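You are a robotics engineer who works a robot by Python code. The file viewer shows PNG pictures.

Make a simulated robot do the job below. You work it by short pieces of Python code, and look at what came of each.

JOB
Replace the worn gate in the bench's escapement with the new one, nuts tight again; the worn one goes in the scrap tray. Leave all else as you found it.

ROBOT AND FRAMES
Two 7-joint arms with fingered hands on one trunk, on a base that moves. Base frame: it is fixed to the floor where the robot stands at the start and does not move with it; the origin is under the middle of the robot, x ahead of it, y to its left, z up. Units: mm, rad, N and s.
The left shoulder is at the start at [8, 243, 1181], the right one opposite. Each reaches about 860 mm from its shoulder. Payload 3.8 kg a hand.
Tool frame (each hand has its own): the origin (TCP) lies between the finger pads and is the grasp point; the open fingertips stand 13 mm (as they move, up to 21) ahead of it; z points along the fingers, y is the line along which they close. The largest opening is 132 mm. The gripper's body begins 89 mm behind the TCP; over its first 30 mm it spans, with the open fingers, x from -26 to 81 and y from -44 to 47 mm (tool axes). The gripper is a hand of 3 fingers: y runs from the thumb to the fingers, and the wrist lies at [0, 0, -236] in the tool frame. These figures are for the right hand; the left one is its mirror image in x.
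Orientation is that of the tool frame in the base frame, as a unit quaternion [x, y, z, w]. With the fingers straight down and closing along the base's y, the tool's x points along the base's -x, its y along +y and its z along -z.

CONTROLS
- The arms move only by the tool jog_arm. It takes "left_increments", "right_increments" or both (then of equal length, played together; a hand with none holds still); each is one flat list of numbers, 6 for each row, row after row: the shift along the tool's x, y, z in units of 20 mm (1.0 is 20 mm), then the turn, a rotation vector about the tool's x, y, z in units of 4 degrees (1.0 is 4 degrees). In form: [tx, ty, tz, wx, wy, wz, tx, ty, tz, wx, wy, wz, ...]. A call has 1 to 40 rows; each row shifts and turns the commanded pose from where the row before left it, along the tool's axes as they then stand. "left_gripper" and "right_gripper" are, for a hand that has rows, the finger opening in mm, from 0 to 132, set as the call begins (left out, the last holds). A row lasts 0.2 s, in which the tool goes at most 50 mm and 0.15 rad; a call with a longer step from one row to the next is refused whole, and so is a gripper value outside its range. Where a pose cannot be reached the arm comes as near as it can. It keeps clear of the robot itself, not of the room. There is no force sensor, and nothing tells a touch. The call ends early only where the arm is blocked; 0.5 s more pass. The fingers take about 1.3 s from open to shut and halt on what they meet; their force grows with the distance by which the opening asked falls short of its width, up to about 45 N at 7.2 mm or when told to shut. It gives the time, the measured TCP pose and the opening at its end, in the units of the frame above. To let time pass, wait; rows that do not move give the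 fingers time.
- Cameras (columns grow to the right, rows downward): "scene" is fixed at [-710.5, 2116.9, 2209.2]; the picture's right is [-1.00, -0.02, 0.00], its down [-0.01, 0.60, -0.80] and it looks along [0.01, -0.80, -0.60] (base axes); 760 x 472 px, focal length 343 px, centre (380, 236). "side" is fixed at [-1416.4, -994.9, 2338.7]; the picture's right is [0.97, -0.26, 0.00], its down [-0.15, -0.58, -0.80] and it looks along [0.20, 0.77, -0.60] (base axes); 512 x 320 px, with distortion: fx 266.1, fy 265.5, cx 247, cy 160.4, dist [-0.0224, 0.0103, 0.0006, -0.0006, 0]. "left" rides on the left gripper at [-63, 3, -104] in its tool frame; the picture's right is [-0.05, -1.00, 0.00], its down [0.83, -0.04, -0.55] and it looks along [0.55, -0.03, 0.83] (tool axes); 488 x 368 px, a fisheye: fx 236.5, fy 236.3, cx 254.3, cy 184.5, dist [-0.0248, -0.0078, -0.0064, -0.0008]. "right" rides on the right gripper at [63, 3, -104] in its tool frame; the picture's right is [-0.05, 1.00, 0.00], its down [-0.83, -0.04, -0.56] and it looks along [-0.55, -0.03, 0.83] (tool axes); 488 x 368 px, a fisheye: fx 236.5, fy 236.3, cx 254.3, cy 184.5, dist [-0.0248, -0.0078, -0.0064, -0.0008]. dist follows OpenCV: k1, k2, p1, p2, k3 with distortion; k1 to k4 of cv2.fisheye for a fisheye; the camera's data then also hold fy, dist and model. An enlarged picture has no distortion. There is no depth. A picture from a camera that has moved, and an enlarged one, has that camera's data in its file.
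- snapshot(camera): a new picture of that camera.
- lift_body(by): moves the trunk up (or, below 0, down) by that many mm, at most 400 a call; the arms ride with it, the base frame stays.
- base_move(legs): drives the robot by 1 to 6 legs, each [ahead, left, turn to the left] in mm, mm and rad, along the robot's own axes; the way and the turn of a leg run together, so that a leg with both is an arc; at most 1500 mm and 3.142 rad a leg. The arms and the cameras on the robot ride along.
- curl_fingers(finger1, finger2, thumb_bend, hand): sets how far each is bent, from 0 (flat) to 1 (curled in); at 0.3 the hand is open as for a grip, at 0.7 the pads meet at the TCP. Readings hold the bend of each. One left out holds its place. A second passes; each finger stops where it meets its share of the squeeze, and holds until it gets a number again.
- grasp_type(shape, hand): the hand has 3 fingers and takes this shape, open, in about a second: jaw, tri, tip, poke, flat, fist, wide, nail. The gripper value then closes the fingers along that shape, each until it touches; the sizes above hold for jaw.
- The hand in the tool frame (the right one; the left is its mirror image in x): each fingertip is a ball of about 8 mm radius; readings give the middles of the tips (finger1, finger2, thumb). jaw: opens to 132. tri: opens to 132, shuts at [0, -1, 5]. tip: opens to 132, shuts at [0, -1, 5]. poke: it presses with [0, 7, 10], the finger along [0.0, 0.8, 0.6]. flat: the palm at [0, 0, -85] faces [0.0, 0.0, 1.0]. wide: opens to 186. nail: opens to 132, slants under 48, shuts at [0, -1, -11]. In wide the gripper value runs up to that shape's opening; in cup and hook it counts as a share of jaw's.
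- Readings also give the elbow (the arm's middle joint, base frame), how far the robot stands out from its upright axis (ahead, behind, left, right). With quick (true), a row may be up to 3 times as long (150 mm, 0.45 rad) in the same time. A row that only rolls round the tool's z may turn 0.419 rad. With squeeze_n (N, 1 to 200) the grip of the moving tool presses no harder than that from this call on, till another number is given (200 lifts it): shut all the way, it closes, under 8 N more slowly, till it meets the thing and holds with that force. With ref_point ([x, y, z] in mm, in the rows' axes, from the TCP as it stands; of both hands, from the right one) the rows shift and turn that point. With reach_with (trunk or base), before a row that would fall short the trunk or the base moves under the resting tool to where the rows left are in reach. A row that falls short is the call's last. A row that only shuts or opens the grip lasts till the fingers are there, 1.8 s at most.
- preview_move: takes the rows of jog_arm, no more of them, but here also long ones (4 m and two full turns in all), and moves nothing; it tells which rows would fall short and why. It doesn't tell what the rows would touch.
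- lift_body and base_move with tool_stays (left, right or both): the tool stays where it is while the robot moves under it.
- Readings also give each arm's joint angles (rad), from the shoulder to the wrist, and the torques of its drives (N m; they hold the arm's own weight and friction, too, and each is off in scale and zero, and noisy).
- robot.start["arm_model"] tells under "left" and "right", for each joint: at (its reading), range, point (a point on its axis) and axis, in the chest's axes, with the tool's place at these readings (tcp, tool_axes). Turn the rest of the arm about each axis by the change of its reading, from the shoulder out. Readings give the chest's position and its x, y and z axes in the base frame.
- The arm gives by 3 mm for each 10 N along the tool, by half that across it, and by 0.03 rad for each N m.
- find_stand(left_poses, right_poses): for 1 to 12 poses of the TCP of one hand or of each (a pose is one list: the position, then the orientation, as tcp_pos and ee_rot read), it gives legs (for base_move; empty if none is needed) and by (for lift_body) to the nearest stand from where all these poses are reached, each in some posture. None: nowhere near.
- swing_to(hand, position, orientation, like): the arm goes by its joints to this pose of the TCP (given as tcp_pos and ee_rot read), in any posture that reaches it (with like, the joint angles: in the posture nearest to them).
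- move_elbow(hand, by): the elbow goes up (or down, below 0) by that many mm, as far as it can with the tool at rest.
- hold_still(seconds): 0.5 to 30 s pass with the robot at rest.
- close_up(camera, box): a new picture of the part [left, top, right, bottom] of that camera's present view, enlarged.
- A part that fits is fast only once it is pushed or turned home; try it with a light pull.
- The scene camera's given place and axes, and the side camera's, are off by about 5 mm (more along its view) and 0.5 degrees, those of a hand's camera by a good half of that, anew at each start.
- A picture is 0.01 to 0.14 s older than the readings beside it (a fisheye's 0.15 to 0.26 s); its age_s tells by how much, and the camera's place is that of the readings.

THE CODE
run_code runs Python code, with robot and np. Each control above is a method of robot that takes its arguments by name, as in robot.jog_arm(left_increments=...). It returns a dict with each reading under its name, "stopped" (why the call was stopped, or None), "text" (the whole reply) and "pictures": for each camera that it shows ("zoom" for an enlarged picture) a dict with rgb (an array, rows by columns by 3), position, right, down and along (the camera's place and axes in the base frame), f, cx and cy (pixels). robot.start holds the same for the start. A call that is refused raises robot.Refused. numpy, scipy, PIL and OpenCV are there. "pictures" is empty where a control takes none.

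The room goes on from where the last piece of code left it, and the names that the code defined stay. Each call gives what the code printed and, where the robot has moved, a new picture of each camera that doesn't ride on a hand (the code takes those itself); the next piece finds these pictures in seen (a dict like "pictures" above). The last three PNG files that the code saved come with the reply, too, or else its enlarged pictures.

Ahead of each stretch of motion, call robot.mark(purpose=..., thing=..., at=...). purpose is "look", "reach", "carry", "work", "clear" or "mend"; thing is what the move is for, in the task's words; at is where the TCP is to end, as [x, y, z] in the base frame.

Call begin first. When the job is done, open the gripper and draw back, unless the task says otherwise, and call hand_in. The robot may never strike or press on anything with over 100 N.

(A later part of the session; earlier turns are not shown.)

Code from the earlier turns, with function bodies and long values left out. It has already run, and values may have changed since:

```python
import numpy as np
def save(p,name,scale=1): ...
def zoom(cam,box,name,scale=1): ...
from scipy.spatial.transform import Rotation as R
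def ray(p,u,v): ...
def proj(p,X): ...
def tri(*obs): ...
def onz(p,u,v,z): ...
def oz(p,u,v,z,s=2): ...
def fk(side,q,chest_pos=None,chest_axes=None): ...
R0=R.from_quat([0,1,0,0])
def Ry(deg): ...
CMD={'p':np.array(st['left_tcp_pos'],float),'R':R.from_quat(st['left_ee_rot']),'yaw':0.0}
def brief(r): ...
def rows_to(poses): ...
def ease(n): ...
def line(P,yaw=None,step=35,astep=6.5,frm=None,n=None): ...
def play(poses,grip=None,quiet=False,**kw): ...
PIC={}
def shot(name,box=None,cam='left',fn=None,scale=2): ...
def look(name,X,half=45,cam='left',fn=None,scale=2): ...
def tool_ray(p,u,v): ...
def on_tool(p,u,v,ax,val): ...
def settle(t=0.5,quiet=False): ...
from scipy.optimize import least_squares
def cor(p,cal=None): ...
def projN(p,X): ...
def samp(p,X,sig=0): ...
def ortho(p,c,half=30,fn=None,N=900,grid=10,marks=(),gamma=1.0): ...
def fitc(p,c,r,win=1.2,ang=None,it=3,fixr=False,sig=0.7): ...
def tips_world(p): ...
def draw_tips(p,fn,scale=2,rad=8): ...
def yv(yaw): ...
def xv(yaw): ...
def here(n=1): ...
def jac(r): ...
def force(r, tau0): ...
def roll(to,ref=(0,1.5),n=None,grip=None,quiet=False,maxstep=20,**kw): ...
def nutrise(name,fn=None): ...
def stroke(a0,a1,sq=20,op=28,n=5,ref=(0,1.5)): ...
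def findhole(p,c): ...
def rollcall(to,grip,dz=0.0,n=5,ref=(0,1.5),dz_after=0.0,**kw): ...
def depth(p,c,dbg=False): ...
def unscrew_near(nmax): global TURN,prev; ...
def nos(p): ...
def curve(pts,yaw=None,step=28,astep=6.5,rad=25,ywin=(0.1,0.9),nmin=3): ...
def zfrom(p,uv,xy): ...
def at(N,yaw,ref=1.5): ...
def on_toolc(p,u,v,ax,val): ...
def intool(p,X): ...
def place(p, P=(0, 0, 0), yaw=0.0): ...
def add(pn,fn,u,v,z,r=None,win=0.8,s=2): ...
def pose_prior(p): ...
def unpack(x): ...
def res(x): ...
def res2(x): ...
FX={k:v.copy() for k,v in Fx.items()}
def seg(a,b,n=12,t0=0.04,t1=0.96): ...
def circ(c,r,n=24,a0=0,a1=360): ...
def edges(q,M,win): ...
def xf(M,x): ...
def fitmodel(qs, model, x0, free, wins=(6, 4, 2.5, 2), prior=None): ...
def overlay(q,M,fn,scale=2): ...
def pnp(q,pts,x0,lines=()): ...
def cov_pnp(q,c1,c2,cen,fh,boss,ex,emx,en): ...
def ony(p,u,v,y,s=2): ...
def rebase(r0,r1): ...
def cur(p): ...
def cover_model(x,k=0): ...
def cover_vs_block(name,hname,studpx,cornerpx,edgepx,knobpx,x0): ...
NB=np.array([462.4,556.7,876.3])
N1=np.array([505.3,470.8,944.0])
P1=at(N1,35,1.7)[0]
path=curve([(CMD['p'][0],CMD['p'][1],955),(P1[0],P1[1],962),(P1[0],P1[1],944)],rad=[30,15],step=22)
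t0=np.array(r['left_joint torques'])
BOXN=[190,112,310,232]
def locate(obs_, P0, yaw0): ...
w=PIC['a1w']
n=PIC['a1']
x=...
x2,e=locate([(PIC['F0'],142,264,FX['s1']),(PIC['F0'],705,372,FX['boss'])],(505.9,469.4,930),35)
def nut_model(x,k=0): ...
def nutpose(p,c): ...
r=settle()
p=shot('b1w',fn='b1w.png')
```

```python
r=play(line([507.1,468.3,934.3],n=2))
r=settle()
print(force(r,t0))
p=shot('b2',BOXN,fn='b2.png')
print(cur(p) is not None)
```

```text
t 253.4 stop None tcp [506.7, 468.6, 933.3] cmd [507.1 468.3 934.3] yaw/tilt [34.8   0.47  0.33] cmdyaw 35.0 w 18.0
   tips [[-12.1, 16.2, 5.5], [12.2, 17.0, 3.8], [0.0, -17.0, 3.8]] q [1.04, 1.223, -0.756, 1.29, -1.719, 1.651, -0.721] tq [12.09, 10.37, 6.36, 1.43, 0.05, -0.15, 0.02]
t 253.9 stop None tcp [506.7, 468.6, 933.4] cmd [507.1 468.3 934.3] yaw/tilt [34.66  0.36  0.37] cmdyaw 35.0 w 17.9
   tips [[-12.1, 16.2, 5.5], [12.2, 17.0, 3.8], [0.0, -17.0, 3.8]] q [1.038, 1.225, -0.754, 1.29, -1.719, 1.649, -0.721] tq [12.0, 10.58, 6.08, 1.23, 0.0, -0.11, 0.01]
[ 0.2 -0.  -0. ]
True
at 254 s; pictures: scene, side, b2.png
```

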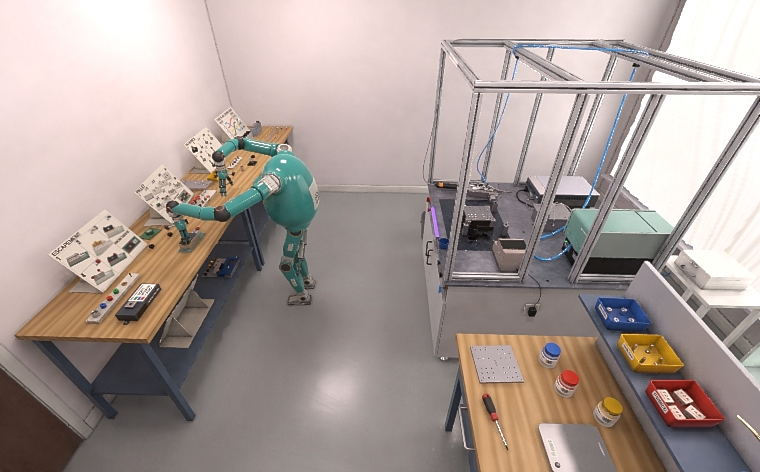

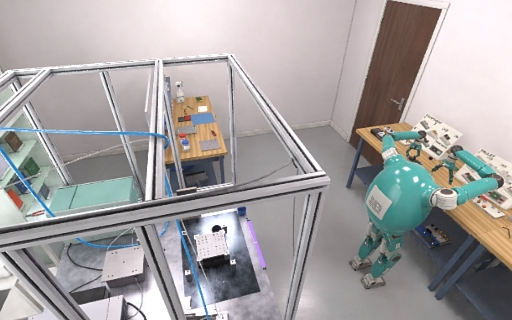

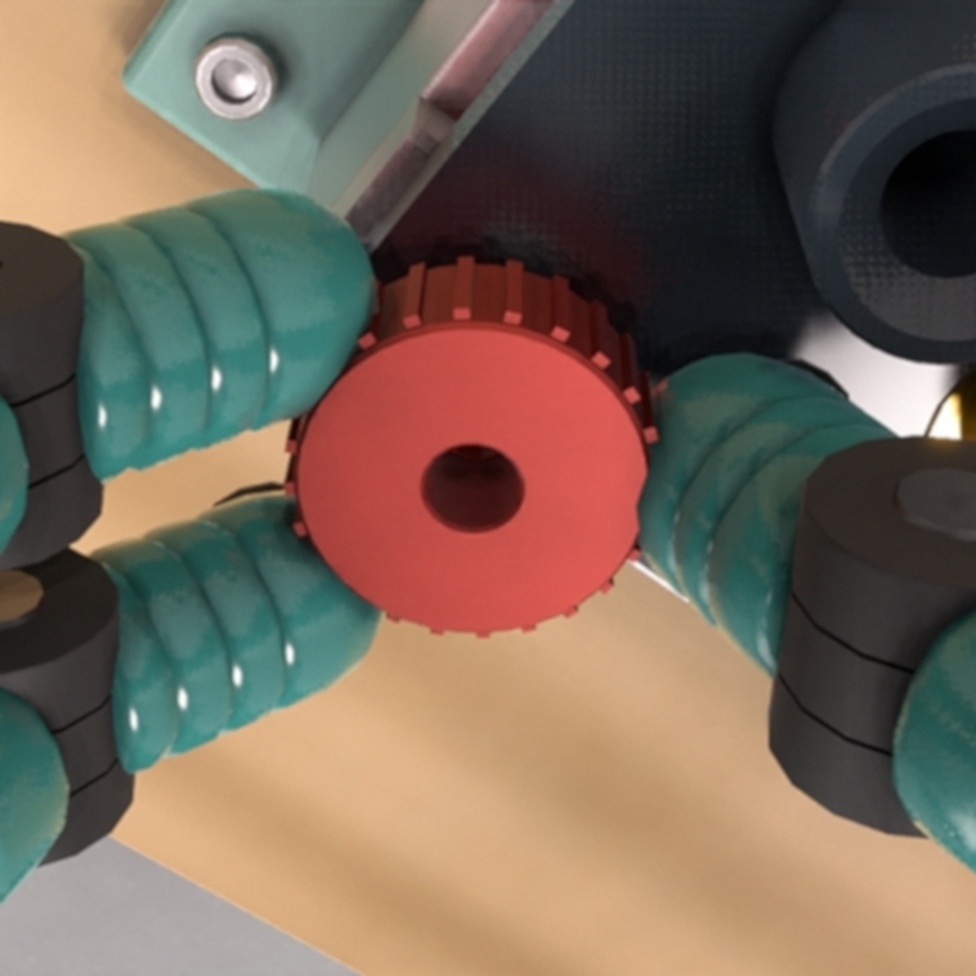

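```python
robot.mark(purpose="work",thing="screw the near nut on",at=[507,468.3,933])
r=rollcall(-46,0,dz=-1.2,n=6,ref=(0.1,1.9),squeeze_n=15)
r=settle()
print(force(r,t0))
p=shot('b3',BOXN,fn='b3.png')
```

```text
t 256.4 stop None tcp [503.2, 469.9, 933.3] cmd [504.6 468.4 933.1] yaw/tilt [-46.16   0.12   0.3 ] cmdyaw -46 w 18.0
   tips [[-12.1, 16.2, 5.5], [12.1, 15.9, 4.0], [-0.1, -16.2, 4.5]] q [1.058, 1.255, -0.812, 1.307, -1.681, 1.616, -2.126] tq [12.38, 8.88, 6.32, 1.64, 0.37, -0.74, -0.03]
[ 2.4 -2.2 -1.4]
at 256 s; pictures: scene, side, b3.png
```

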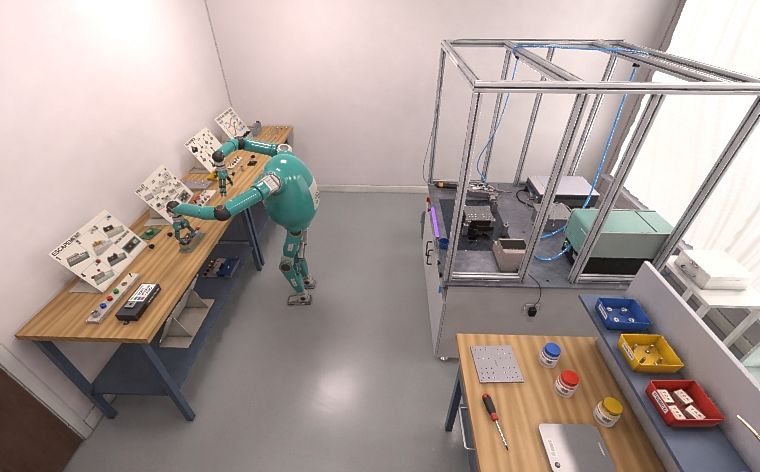

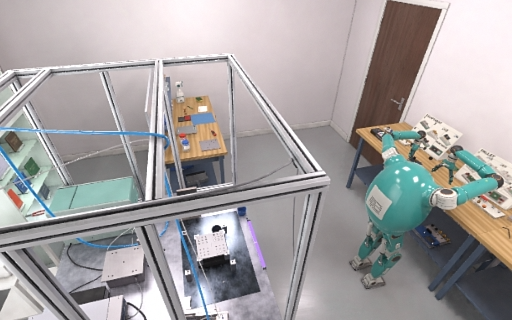

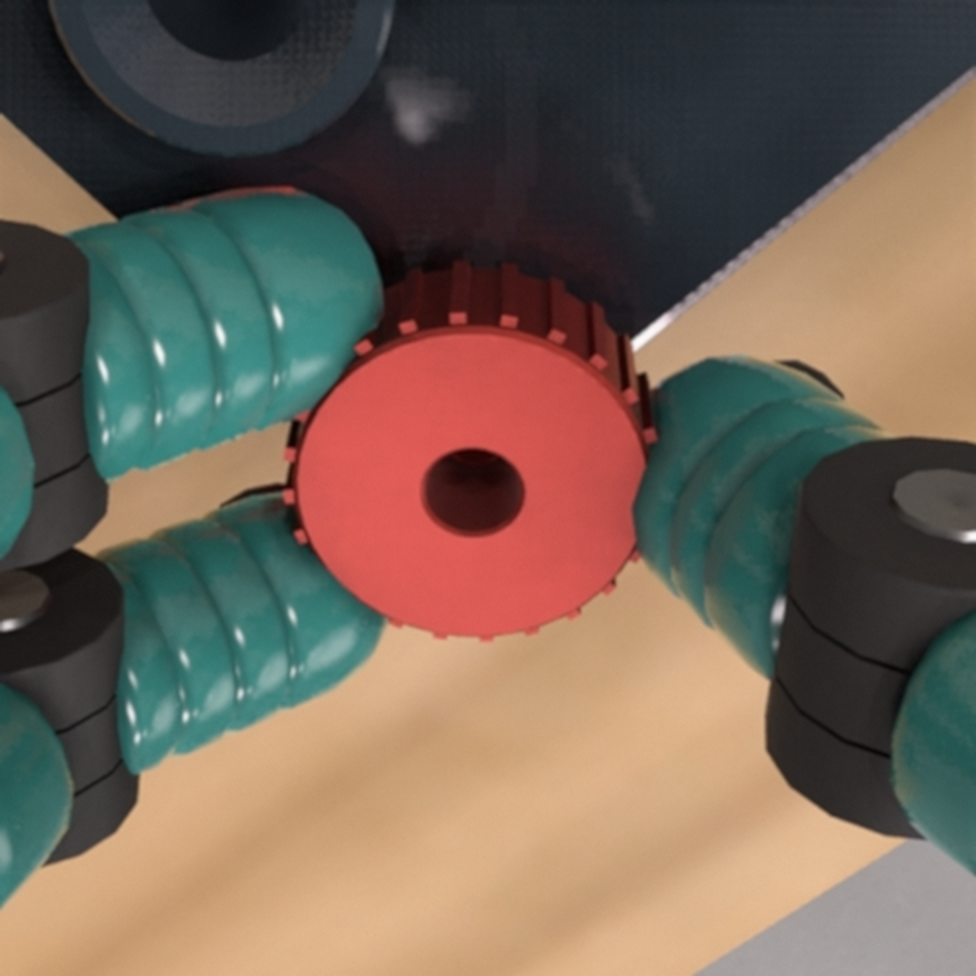

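```python
r=rollcall(36,28,dz=0.0,n=5,ref=(0.1,1.9),dz_after=0.0)
r=settle()
p=shot('b4',BOXN,fn='b4.png')
N=CMD['p']+1.9*yv(CMD['yaw'])
for z in (933.5,934.2,935):
    print(z,depth(cur(p),(N[0]-0.4,N[1],z)))
print(N)
tfree=np.array(r['left_joint torques'])
```

```text
t 259.4 stop None tcp [505.8, 469.1, 932.2] cmd [507.1 468.3 933.1] yaw/tilt [36.    0.32  0.26] cmdyaw 36 w 25.9
   tips [[-13.0, 21.8, 4.8], [12.1, 22.3, 6.3], [0.0, -22.8, 3.5]] q [1.035, 1.225, -0.745, 1.292, -1.724, 1.651, -0.7] tq [12.17, 10.39, 6.01, 1.15, 0.0, -0.07, -0.02]
933.5 (7.1, (array([506.17, 469.96, 933.5 ]), 3.53, 1.0))
934.2 (7.06, (array([506.51, 470.21, 934.2 ]), 3.51, 1.0))
935 (7.03, (array([506.9 , 470.49, 935.  ]), 3.48, 1.0))
[506.009 469.858 933.1  ]
at 259 s; pictures: scene, side, b4.png
```

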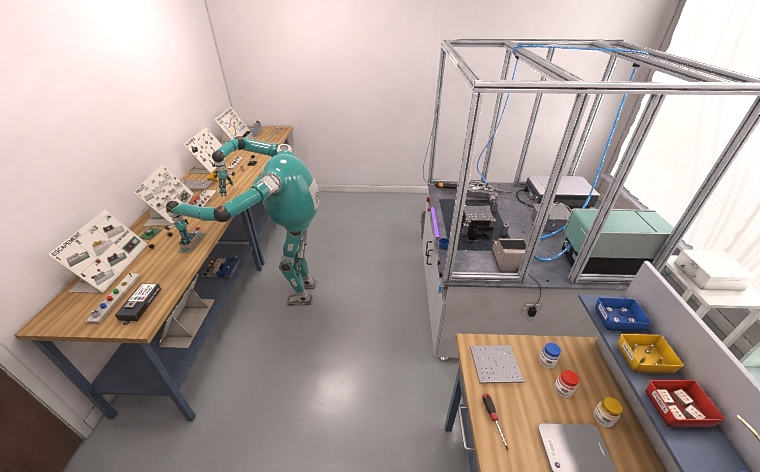

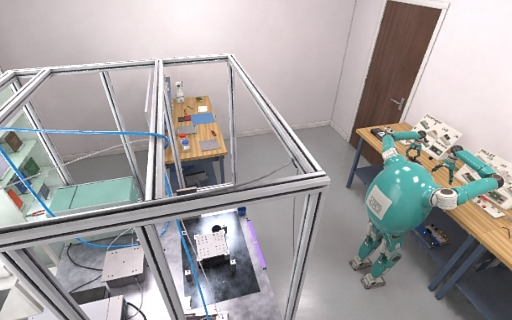

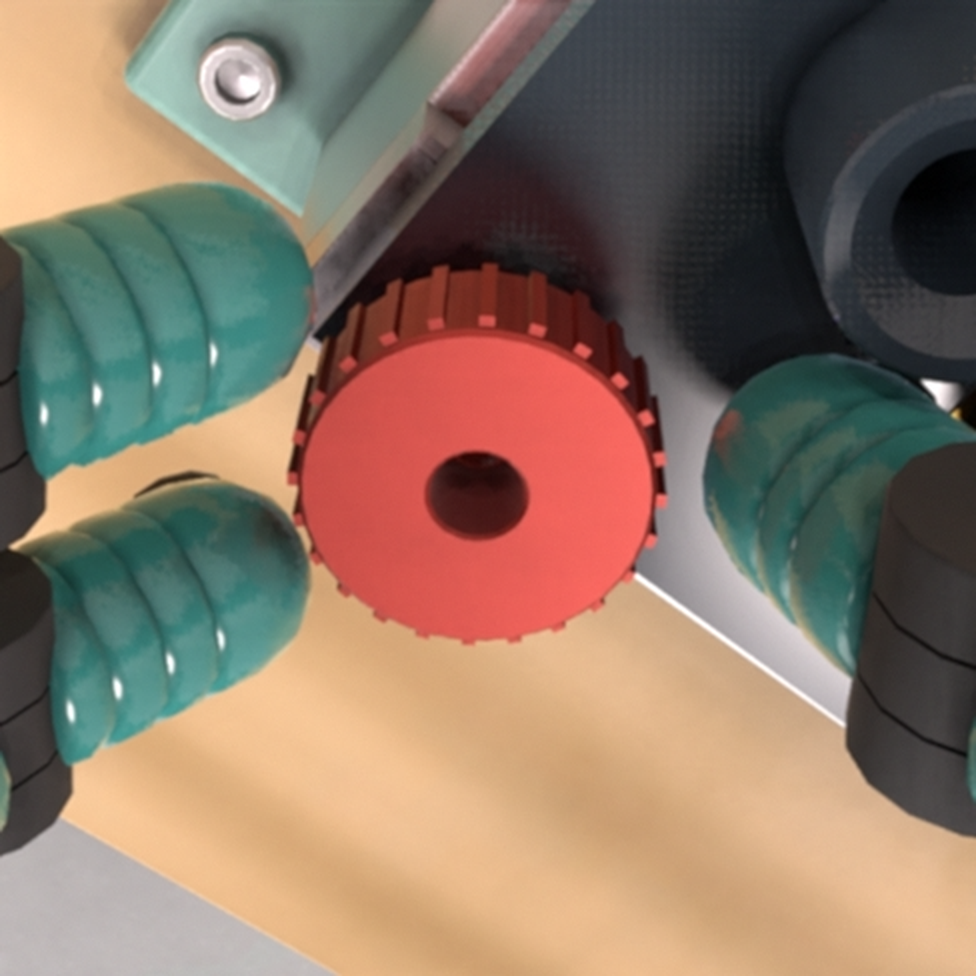

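```python
TURN=81
for i in range(4):
    r=rollcall(-46,0,dz=-0.6,n=5,ref=(0.1,1.9),squeeze_n=20)
    print('w',r['left_width'],'tq',r['left_joint torques'],'tcp',r['left_tcp_pos']); TURN+=82
    r=rollcall(36,28,dz=0.0,dz_after=0.0,n=5,ref=(0.1,1.9)) if False else rollcall(36,28,dz=0.5,n=5,ref=(0.1,1.9))
r=settle()
p=shot('b5',BOXN,fn='b5.png')
N=CMD['p']+1.9*yv(CMD['yaw'])
for z in (932.5,933.3):
    print(z,depth(cur(p),(N[0]-0.4,N[1],z)))
print(N,TURN)
```

```text
w 16.9 tq [11.96, 9.05, 6.65, 1.89, 0.75, -0.38, 0.0] tcp [504.6, 468.9, 931.8]
w 17.3 tq [13.86, 9.74, 6.99, 2.01, 0.61, -0.39, -0.03] tcp [503.4, 468.1, 931.3]
w 17.9 tq [13.39, 7.96, 6.64, 1.5, 0.4, -0.84, -0.02] tcp [503.5, 469.1, 931.6]
w 17.6 tq [12.23, 9.01, 6.41, 1.73, 0.67, -0.47, -0.05] tcp [503.4, 470.2, 931.7]
t 279.4 stop None tcp [505.9, 467.9, 933.1] cmd [507.1 468.3 932.7] yaw/tilt [35.89  0.43  0.22] cmdyaw 36 w 27.3
   tips [[-11.7, 22.1, 4.5], [11.7, 20.4, 5.3], [-0.4, -22.6, 3.6]] q [1.037, 1.223, -0.745, 1.292, -1.723, 1.653, -0.702] tq [11.65, 10.83, 6.03, 1.45, -0.01, -0.08, -0.02]
932.5 (6.39, (array([505.81, 470.34, 932.5 ]), 3.54, 1.0))
933.3 (6.36, (array([506.2 , 470.62, 933.3 ]), 3.51, 1.0))
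[506.009 469.858 932.7  ] 409
at 279 s; pictures: scene, side, b5.png
```

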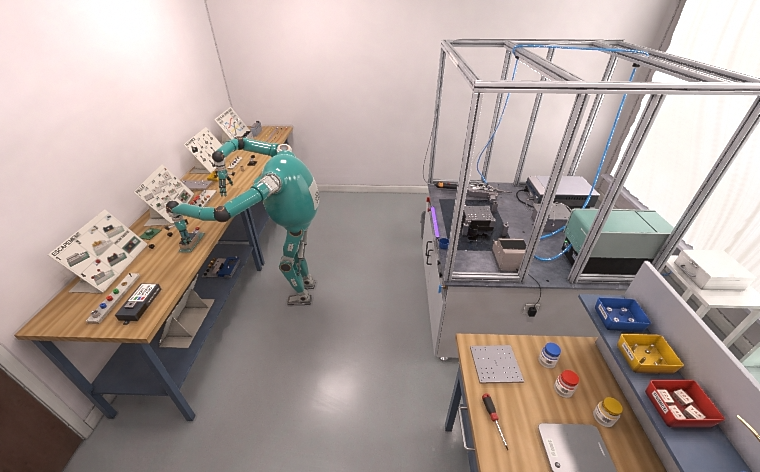

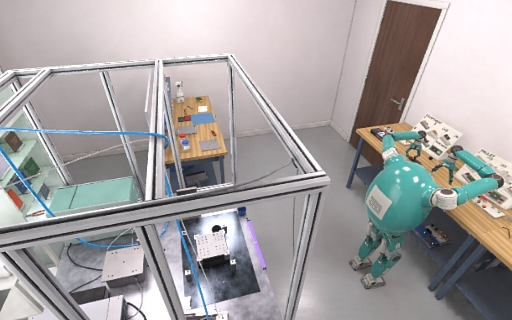

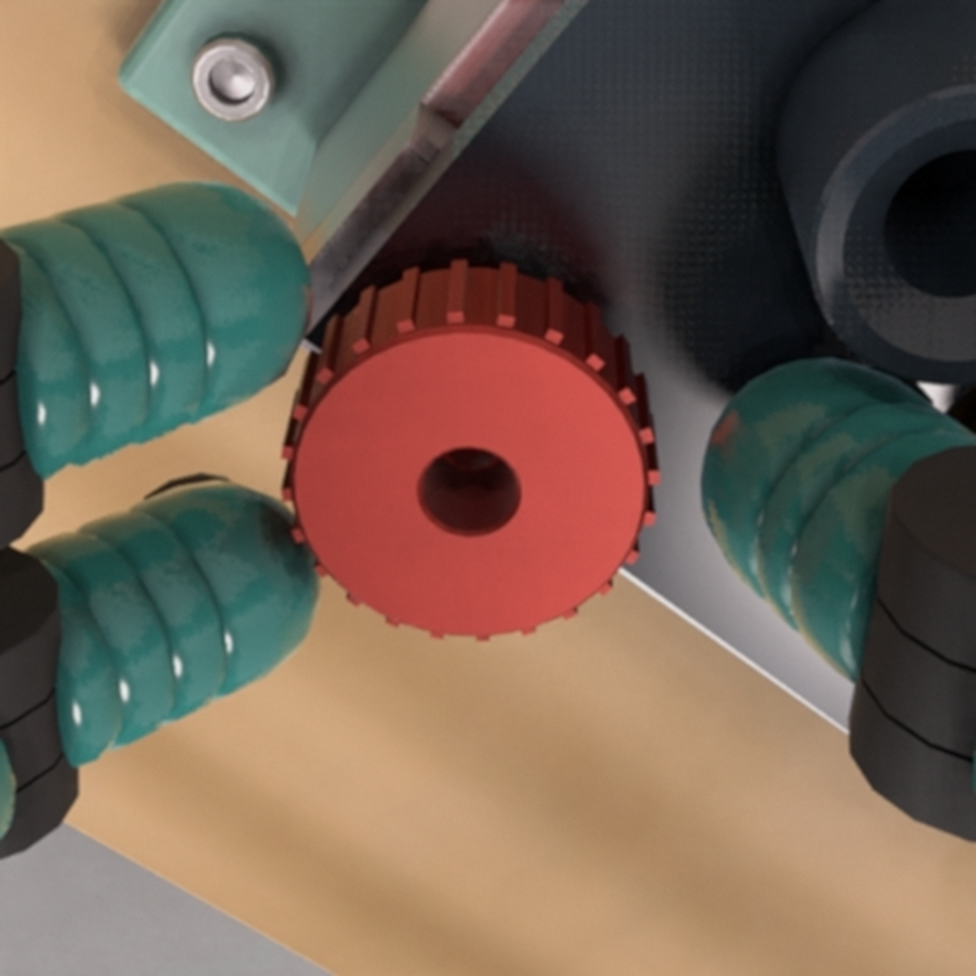

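```python
for i in range(11):
    r=rollcall(-46,0,dz=-0.14,n=5,ref=(0.1,1.9),squeeze_n=20)
    print('w',r['left_width'],'tq',r['left_joint torques'],'tcp',r['left_tcp_pos']); TURN+=82
    r=rollcall(36,28,n=5,ref=(0.1,1.9))
r=settle()
p=shot('b6',BOXN,fn='b6.png')
N=CMD['p']+1.9*yv(CMD['yaw'])
for z in (930.5,931.3):
    print(z,depth(cur(p),(N[0]-0.4,N[1],z)))
print(N,TURN)
```

```text
w 17.5 tq [13.19, 9.56, 6.67, 2.17, 0.61, -0.37, -0.02] tcp [503.1, 469.3, 932.2]
w 16.9 tq [14.15, 9.49, 7.46, 1.85, 0.46, -0.92, -0.06] tcp [503.0, 470.0, 933.0]
w 19.1 tq [13.43, 9.75, 7.32, 1.91, 0.34, -0.79, -0.05] tcp [503.8, 469.8, 931.9]
w 18.7 tq [12.53, 8.83, 6.43, 1.68, 0.77, -0.45, -0.04] tcp [502.3, 469.5, 930.5]
w 20.4 tq [14.28, 9.76, 7.3, 1.72, 0.31, -0.81, -0.03] tcp [502.2, 468.7, 931.1]
w 18.2 tq [13.4, 9.61, 7.64, 1.53, 0.6, -0.71, -0.06] tcp [503.2, 470.4, 931.2]
w 18.3 tq [12.98, 8.93, 6.24, 2.1, 0.61, -0.34, -0.04] tcp [502.9, 470.8, 930.0]
w 17.6 tq [13.41, 9.7, 7.65, 1.53, 0.68, -0.53, -0.05] tcp [502.5, 468.7, 930.5]
w 19.2 tq [13.35, 8.45, 6.81, 1.41, 0.37, -0.73, -0.06] tcp [503.3, 468.9, 930.8]
w 16.6 tq [13.71, 9.94, 6.97, 1.9, 0.54, -0.35, -0.05] tcp [504.2, 469.7, 930.4]
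w 17.7 tq [13.22, 10.26, 7.04, 1.27, -0.05, -0.42, 0.03] tcp [503.0, 470.3, 931.4]
t 332.2 stop None tcp [506.4, 468.1, 931.8] cmd [507.1 468.3 931.2] yaw/tilt [35.75  0.36  0.  ] cmdyaw 36 w 27.8
   tips [[-12.4, 22.6, 4.4], [12.1, 22.0, 5.1], [-0.2, -23.2, 4.4]] q [1.04, 1.227, -0.759, 1.288, -1.712, 1.641, -0.705] tq [12.04, 10.54, 5.99, 1.22, -0.01, -0.1, -0.02]
930.5 (4.02, (array([506.14, 470.8 , 930.5 ]), 3.5, 0.98))
931.3 (4.02, (array([506.52, 471.08, 931.3 ]), 3.47, 0.98))
[506.009 469.858 931.16 ] 1311
at 332 s; pictures: scene, side, b6.png
```

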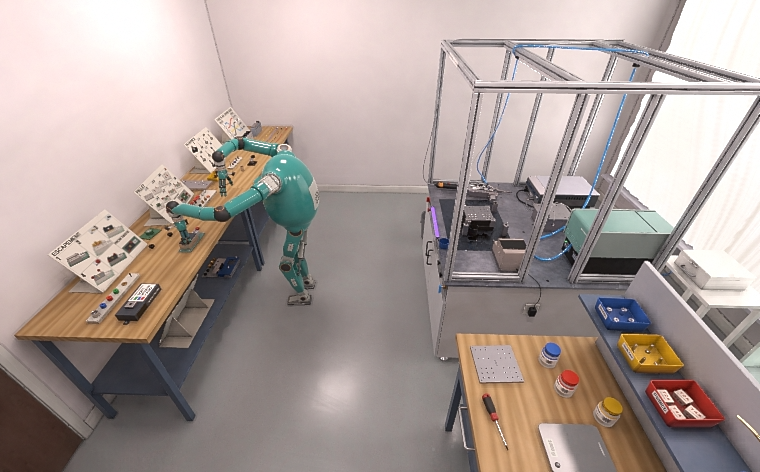

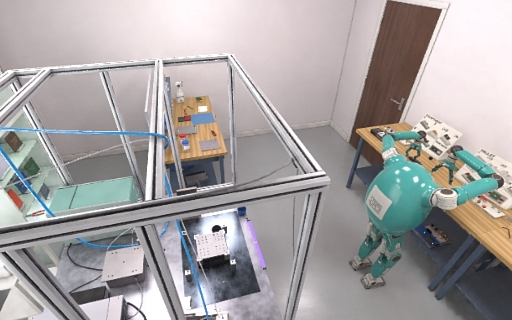

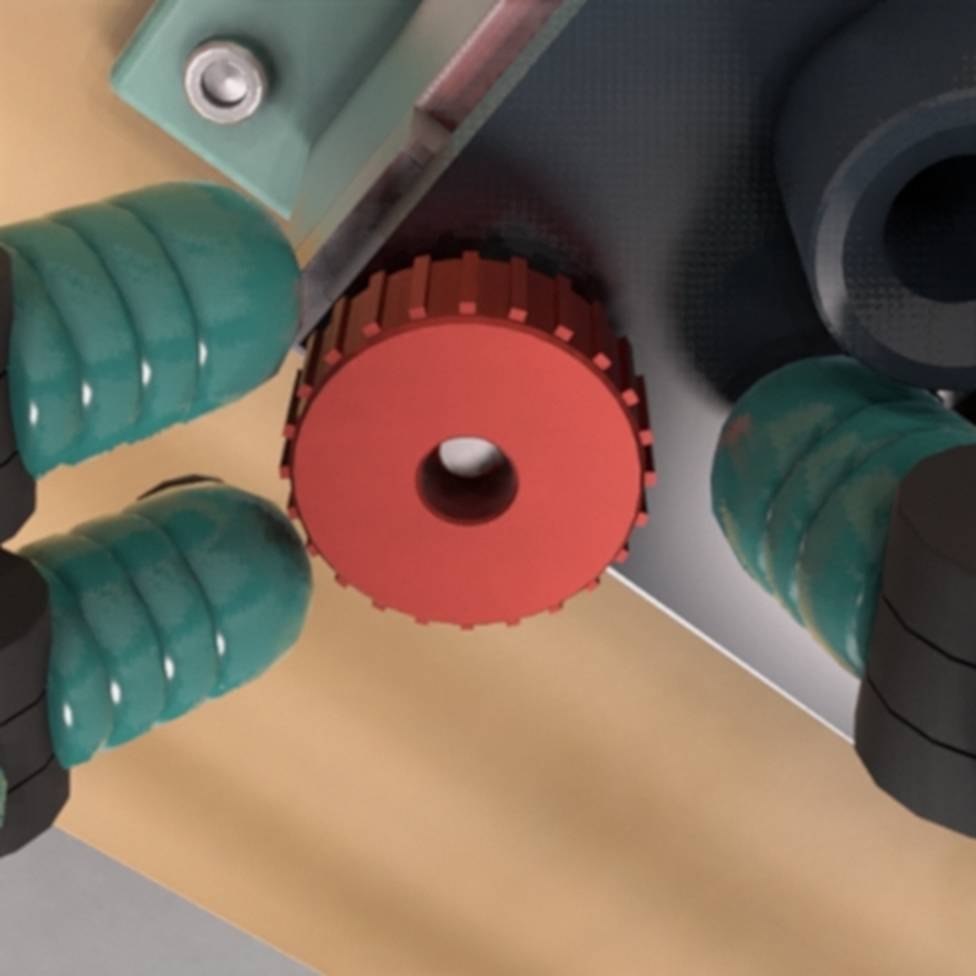

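```python
r=rollcall(-46,0,dz=-0.2,n=5,ref=(0.1,1.9),squeeze_n=20); TURN+=82
print('w',r['left_width'],'tq',r['left_joint torques'],'tcp',r['left_tcp_pos'])
r=rollcall(36,28,n=5,ref=(0.1,1.9))
r=rollcall(-46,0,dz=-0.2,n=6,ref=(0.1,1.9),squeeze_n=45); TURN+=82
brief(r)
r=settle()
p=shot('b7',BOXN,fn='b7.png')
N=CMD['p']+1.9*yv(CMD['yaw'])
print(depth(cur(p),(N[0]-0.4,N[1],930.2)),TURN)
```

```text
w 18.0 tq [13.41, 9.63, 7.33, 1.85, 0.34, -0.96, -0.05] tcp [502.6, 469.1, 929.5]
t 339.8 stop None tcp [502.2, 469.5, 929.2] cmd [504.6 468.4 930.8] yaw/tilt [-46.05   0.24   0.6 ] cmdyaw -46 w 18.3
   tips [[-12.4, 16.5, 5.7], [11.7, 13.5, 4.6], [0.3, -15.1, 3.6]] q [1.052, 1.257, -0.81, 1.316, -1.686, 1.611, -2.119] tq [13.96, 10.11, 7.99, 1.66, 0.23, -1.03, -0.08]
t 340.3 stop None tcp [502.2, 469.5, 929.2] cmd [504.6 468.4 930.8] yaw/tilt [-46.05   0.24   0.6 ] cmdyaw -46 w 18.3
   tips [[-12.4, 16.5, 5.7], [11.7, 13.5, 4.6], [0.3, -15.1, 3.6]] q [1.052, 1.257, -0.81, 1.316, -1.686, 1.609, -2.119] tq [14.29, 9.73, 7.85, 1.41, 0.18, -0.91, -0.04]
(3.6, (array([506.25, 469.22, 930.2 ]), 3.55, 0.93)) 1475
at 340 s; pictures: scene, side, b7.png
```

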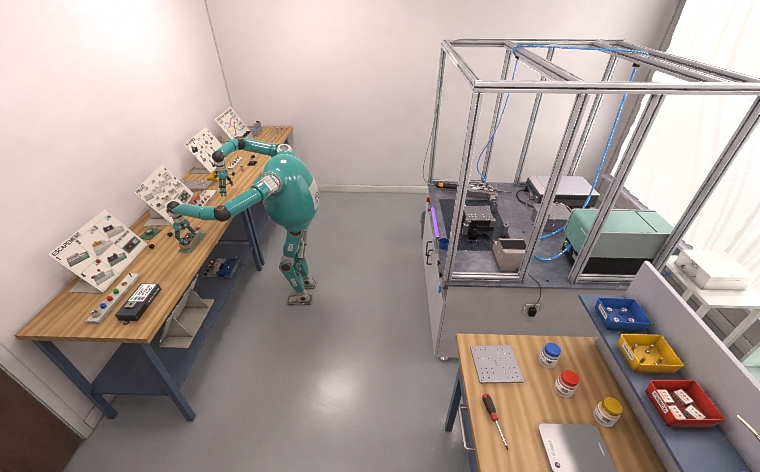

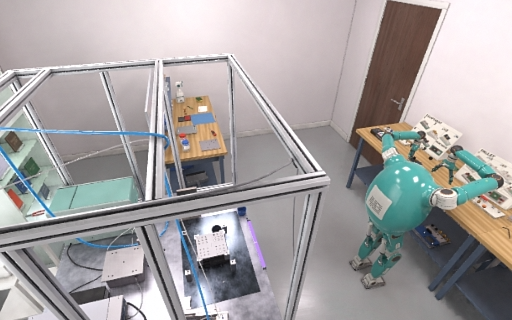

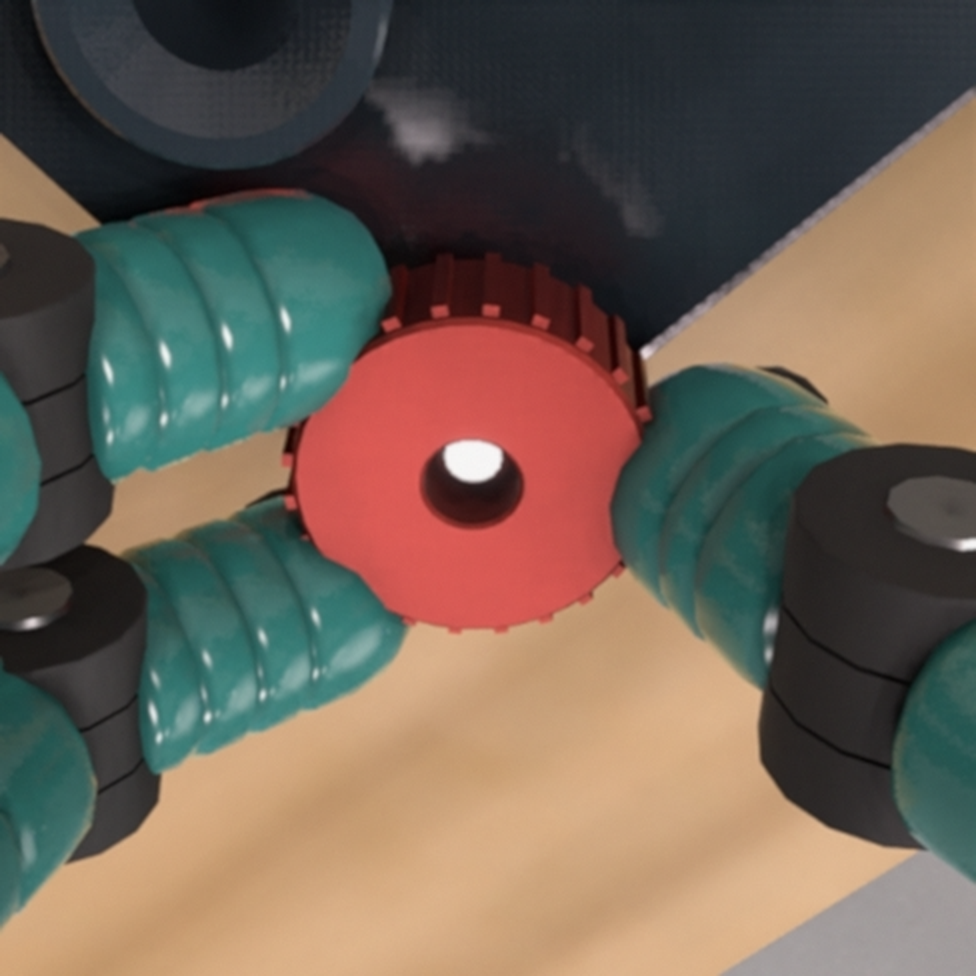

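```python
r=rollcall(36,28,n=5,ref=(0.1,1.9))
p=shot('b8',BOXN)
r=rollcall(-5,0,n=4,ref=(0.1,1.9),squeeze_n=45); TURN+=41
brief(r)
r=settle()
p=shot('b9',BOXN,fn='b9.png')
N=CMD['p']+1.9*yv(CMD['yaw'])
print(depth(cur(p),(N[0]-0.4,N[1],930.2)),TURN)
```

```text
t 344.6 stop None tcp [504.8, 467.9, 930.2] cmd [505.9 467.9 930.8] yaw/tilt [-4.93  0.32  0.47] cmdyaw -5 w 17.9
   tips [[-11.5, 16.2, 5.1], [12.0, 14.8, 4.6], [-0.1, -15.1, 2.5]] q [1.056, 1.246, -0.805, 1.306, -1.689, 1.618, -1.403] tq [13.18, 10.88, 7.15, 1.04, -0.12, -0.1, -0.06]
t 345.1 stop None tcp [504.8, 467.9, 930.2] cmd [505.9 467.9 930.8] yaw/tilt [-4.93  0.21  0.35] cmdyaw -5 w 17.9
   tips [[-11.5, 16.2, 5.1], [12.0, 14.8, 4.6], [-0.1, -15.1, 2.5]] q [1.056, 1.246, -0.805, 1.306, -1.689, 1.618, -1.403] tq [13.19, 11.1, 7.18, 1.08, -0.12, -0.08, -0.09]
(3.46, (array([505.73, 470.05, 930.2 ]), 3.51, 0.87)) 1516
at 345 s; pictures: scene, side, b9.png
```

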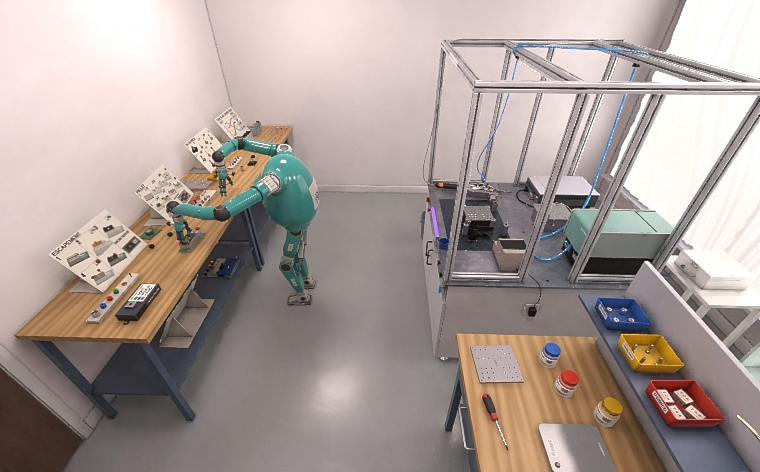

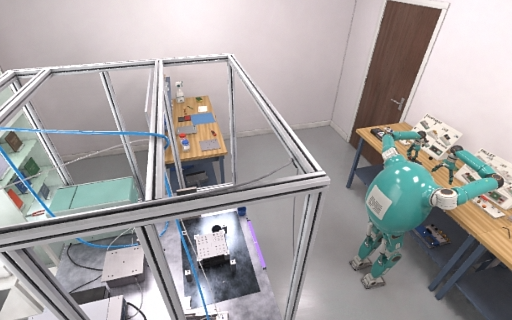

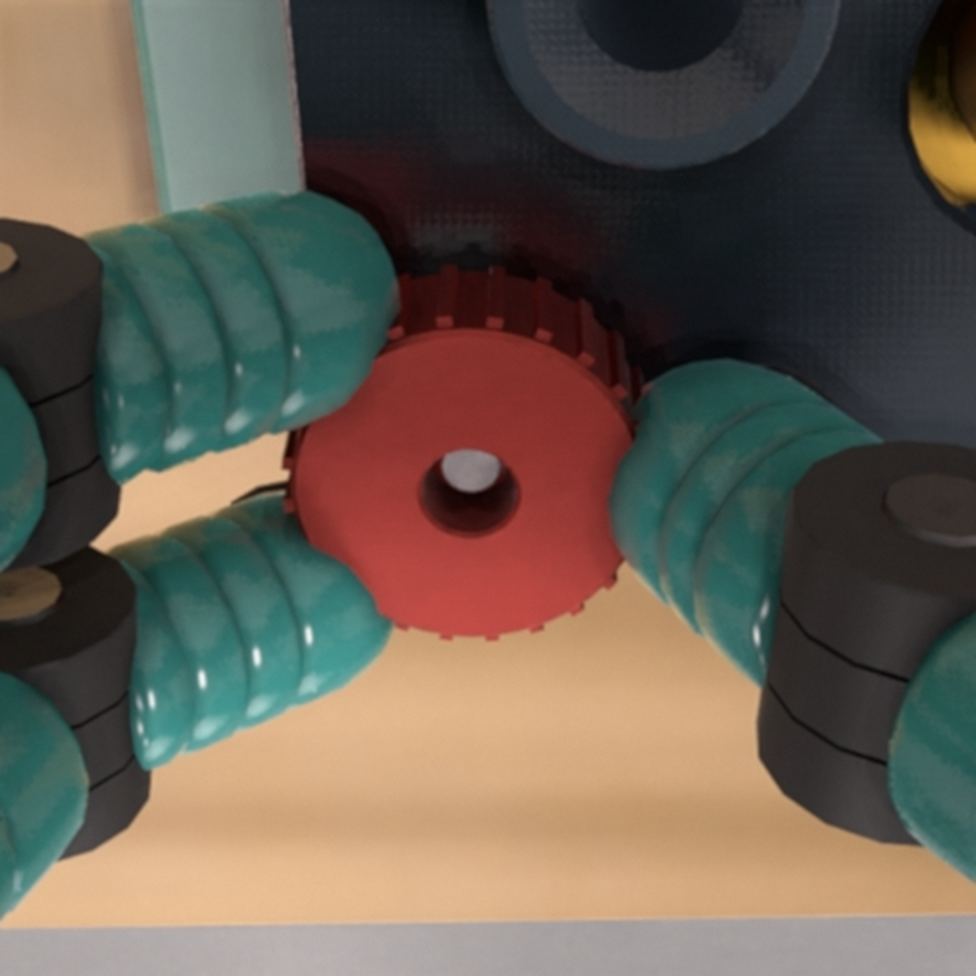

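```python
r=rollcall(-25,0,n=2,ref=(0.1,1.9),squeeze_n=45); TURN+=20
brief(r)
r=settle()
p=shot('b10',BOXN,fn='b10.png')
N=CMD['p']+1.9*yv(CMD['yaw'])
print(depth(cur(p),(N[0]-0.4,N[1],930.2)),TURN)
```

```text
t 346.1 stop None tcp [504.6, 469.0, 930.0] cmd [505.2 468.  930.8] yaw/tilt [-24.82   0.31   0.19] cmdyaw -25 w 17.9
   tips [[-12.8, 15.5, 4.2], [12.0, 14.8, 4.6], [-0.1, -15.1, 2.5]] q [1.059, 1.253, -0.815, 1.309, -1.681, 1.609, -1.749] tq [13.8, 11.0, 7.56, 0.96, -0.09, -0.45, -0.17]
t 346.6 stop None tcp [504.6, 469.0, 930.0] cmd [505.2 468.  930.8] yaw/tilt [-24.71   0.2    0.16] cmdyaw -25 w 17.9
   tips [[-12.8, 15.5, 4.2], [12.0, 14.8, 4.6], [-0.1, -15.1, 2.5]] q [1.059, 1.253, -0.813, 1.309, -1.681, 1.609, -1.747] tq [13.7, 10.69, 7.51, 1.0, -0.14, -0.43, -0.11]
(3.35, (array([505.71, 469.95, 930.2 ]), 3.52, 0.92)) 1536
at 347 s; pictures: scene, side, b10.png
```

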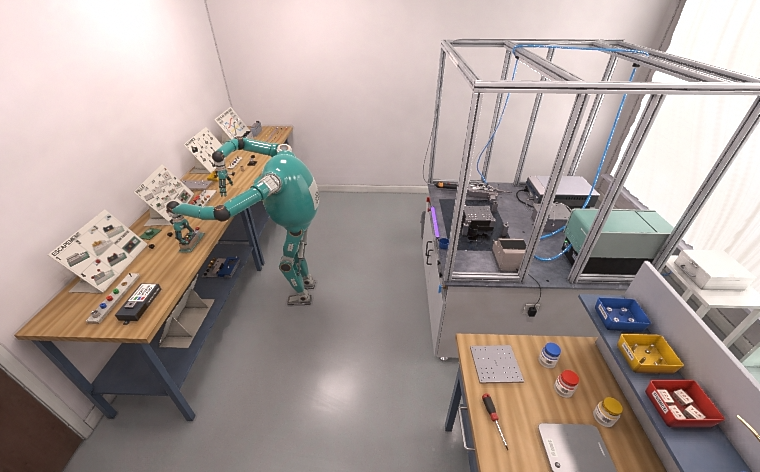

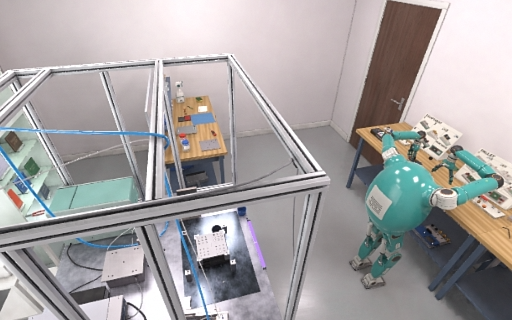

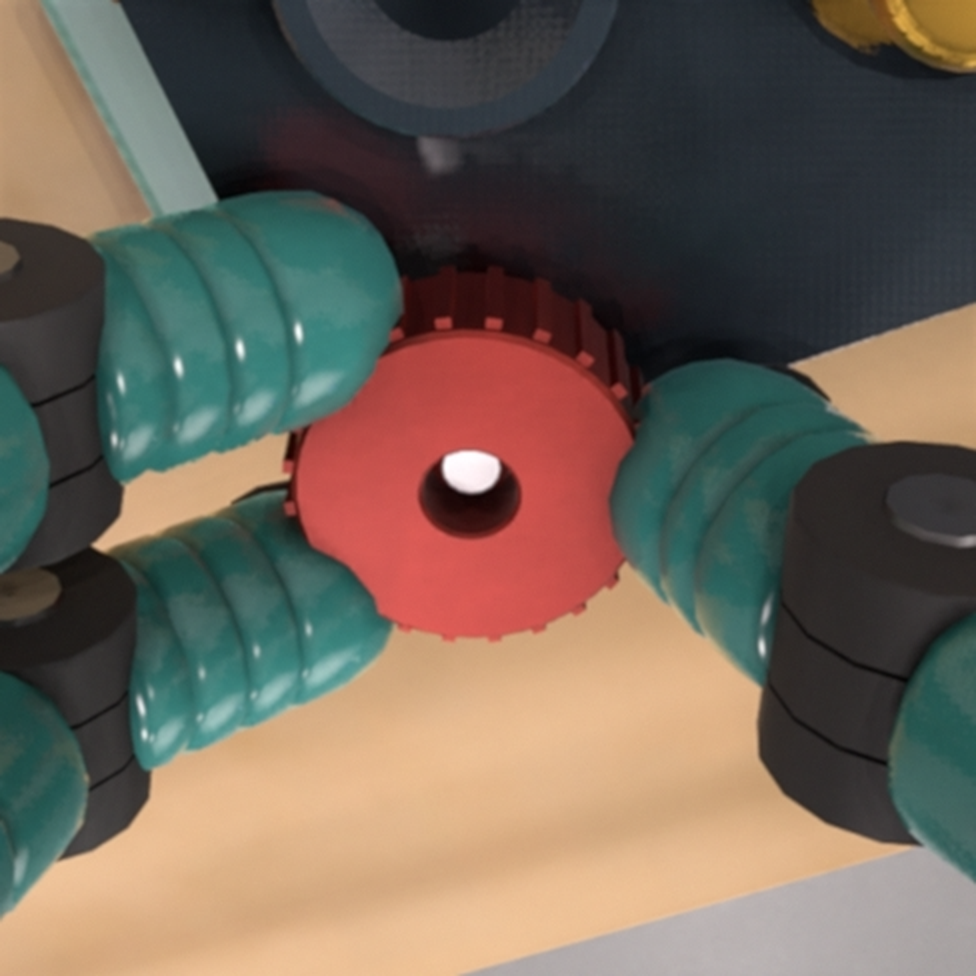

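```python
r=rollcall(-46,0,n=2,ref=(0.1,1.9),squeeze_n=45); TURN+=21
brief(r)
r=settle()
p=shot('b11',BOXN,fn='b11.png')
N=CMD['p']+1.9*yv(CMD['yaw'])
print(depth(cur(p),(N[0]-0.4,N[1],930.2)),TURN)
```

```text
t 347.8 stop None tcp [503.7, 469.6, 930.4] cmd [504.6 468.4 930.8] yaw/tilt [-45.65   0.38   0.28] cmdyaw -46 w 17.9
   tips [[-11.9, 14.5, 4.2], [12.0, 14.8, 4.6], [-0.1, -15.1, 2.5]] q [1.065, 1.258, -0.827, 1.311, -1.674, 1.606, -2.112] tq [13.19, 11.15, 7.64, 1.42, -0.01, -0.55, -0.25]
t 348.3 stop None tcp [503.7, 469.6, 930.4] cmd [504.6 468.4 930.8] yaw/tilt [-45.65   0.23   0.34] cmdyaw -46 w 17.9
   tips [[-12.3, 16.2, 4.2], [12.0, 14.8, 4.6], [-0.1, -15.1, 2.5]] q [1.061, 1.262, -0.826, 1.314, -1.672, 1.6, -2.112] tq [13.46, 10.8, 7.26, 0.94, -0.16, -0.25, -0.19]
(3.49, (array([505.78, 469.88, 930.2 ]), 3.52, 0.93)) 1557
at 348 s; pictures: scene, side, b11.png
```

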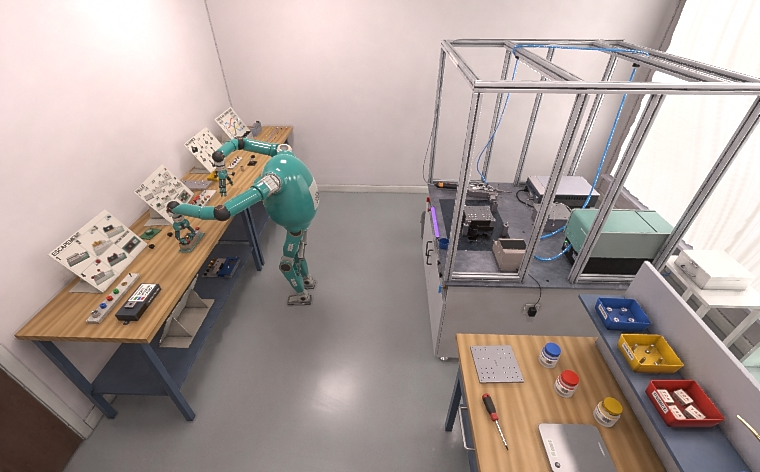

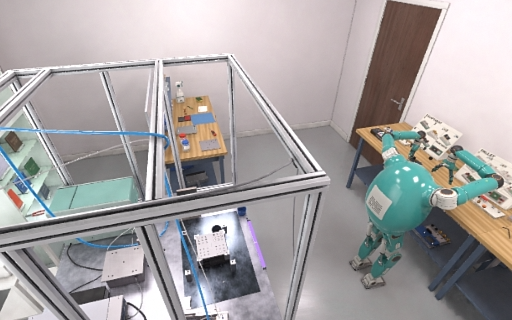

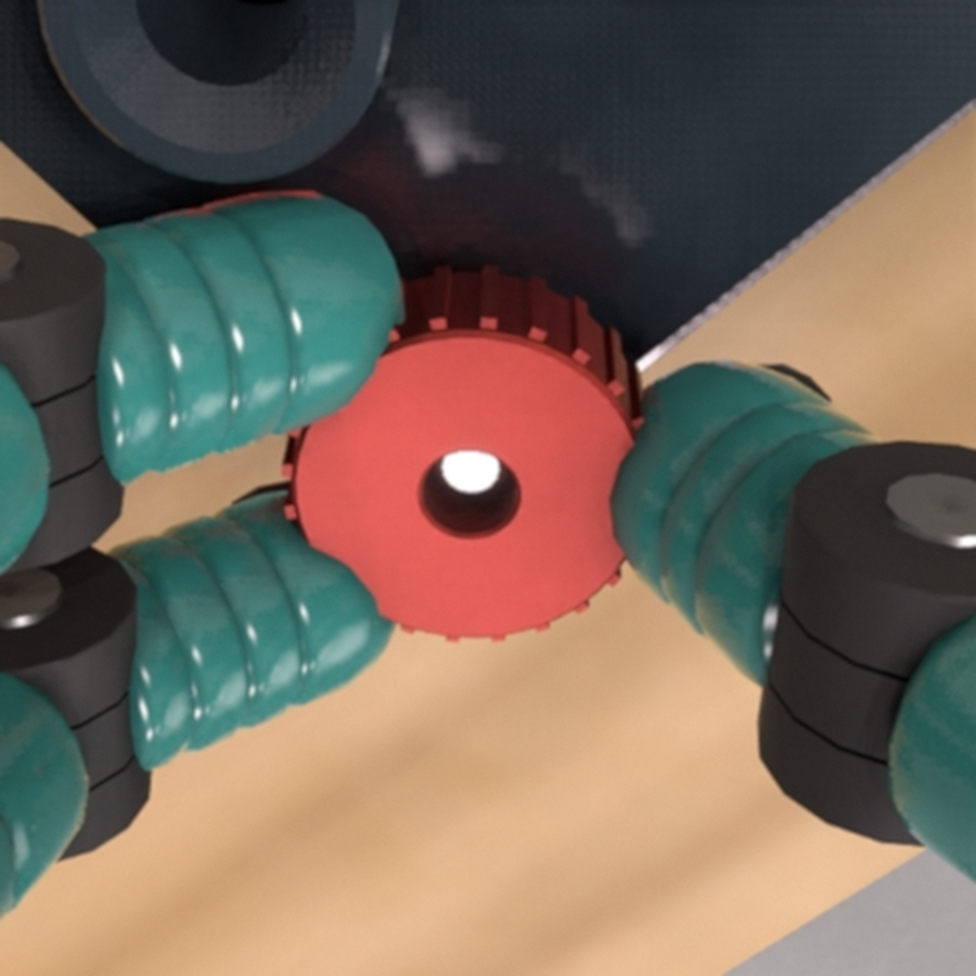

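```python
print(list(PIC.keys()))
for k in ['E1','D1','K2']:
    p=PIC[k]; Rm=R.from_quat(p['rot']); print(k,p['tcp'],(Rm*R0.inv()).as_euler('zyx',degrees=True).round(1),p['rgb'].shape,p['f'])
    save(p,k+'.png',2)
```

```text
['A0', 'A1', 'Af', 'At', 'B0', 'B1', 'B2', 'Bf', 'C1', 'C2', 'C3', 'C0', 'S1', 'Cf1', 'Cf2', 'D1', 'S2', 'E1', 'E2', 'S3', 'F0', 'F1', 'G0', 'G1', 'G2', 'H0', 'H_572', 'H_654', 'H_736', 'H_818', 'H_900', 'H_982', 'H_1064', 'H_1146', 'H_1228', 'H_1310', 'H_1392', 'H_1474', 'H_1556', 'I0', 'S4', 'S5', 'S6', 'J0', 'J1', 'S7', 'J2', 'J3', 'K0', 'K1', 'K2', 'L0', 'L0w', 'L_620', 'L_930', 'L_1240', 'L_1550', 'L9', 'S8', 'S9', 'M0', 'M1', 'N0', 'N1', 'N2', 'N3', 'O0w', 'O0', 'O0s', 'O0b', 'O1w', 'O1', 'O1s', 'S10', 'P0w', 'S11', 'P1w', 'P2w', 'P2', 'P2b', 'Q0w', 'Q0', 'Q0h', 'Q1', 'R0w', 'R0', 'R0h', 'R1w', 'R1', 'R1h', 'S12', 'R2', 'T0w', 'T0', 'T1w', 'T1t', 'T1g', 'S13', 'U0w', 'S14', 'U1w', 'U2', 'U3', 'U4', 'S15', 'V0', 'V1', 'S16', 'W0w', 'W0', 'W0e', 'X0', 'X0h', 'S17', 'X1', 'S18', 'X2', 'S19', 'Y0', 'Y0w', 'Y1', 'Y1c', 'Y2c', 'S20', 'Z0c', 'Z0h', 'S21', 'Z1c', 'S22', 'Z2c', 'S23', 'Z3c', 'S24', 'a0', 'a1', 'a1w', 'S25', 'b1', 'b1w', 'b2', 'b3', 'b4', 'b5', 'b6', 'b7', 'b8', 'b9', 'b10', 'b11']
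E1 [504.3 469.3 930.6] [-46.2  -0.    0.1] (488, 488, 3) 909.2
D1 [504.5 468.5 930.7] [-46.2   0.   -0. ] (488, 488, 3) 908.2
K2 [544.8 385.4 930.6] [-84.9  -0.2   0.2] (488, 488, 3) 1000.5
at 348 s; pictures: E1.png, D1.png, K2.png
```

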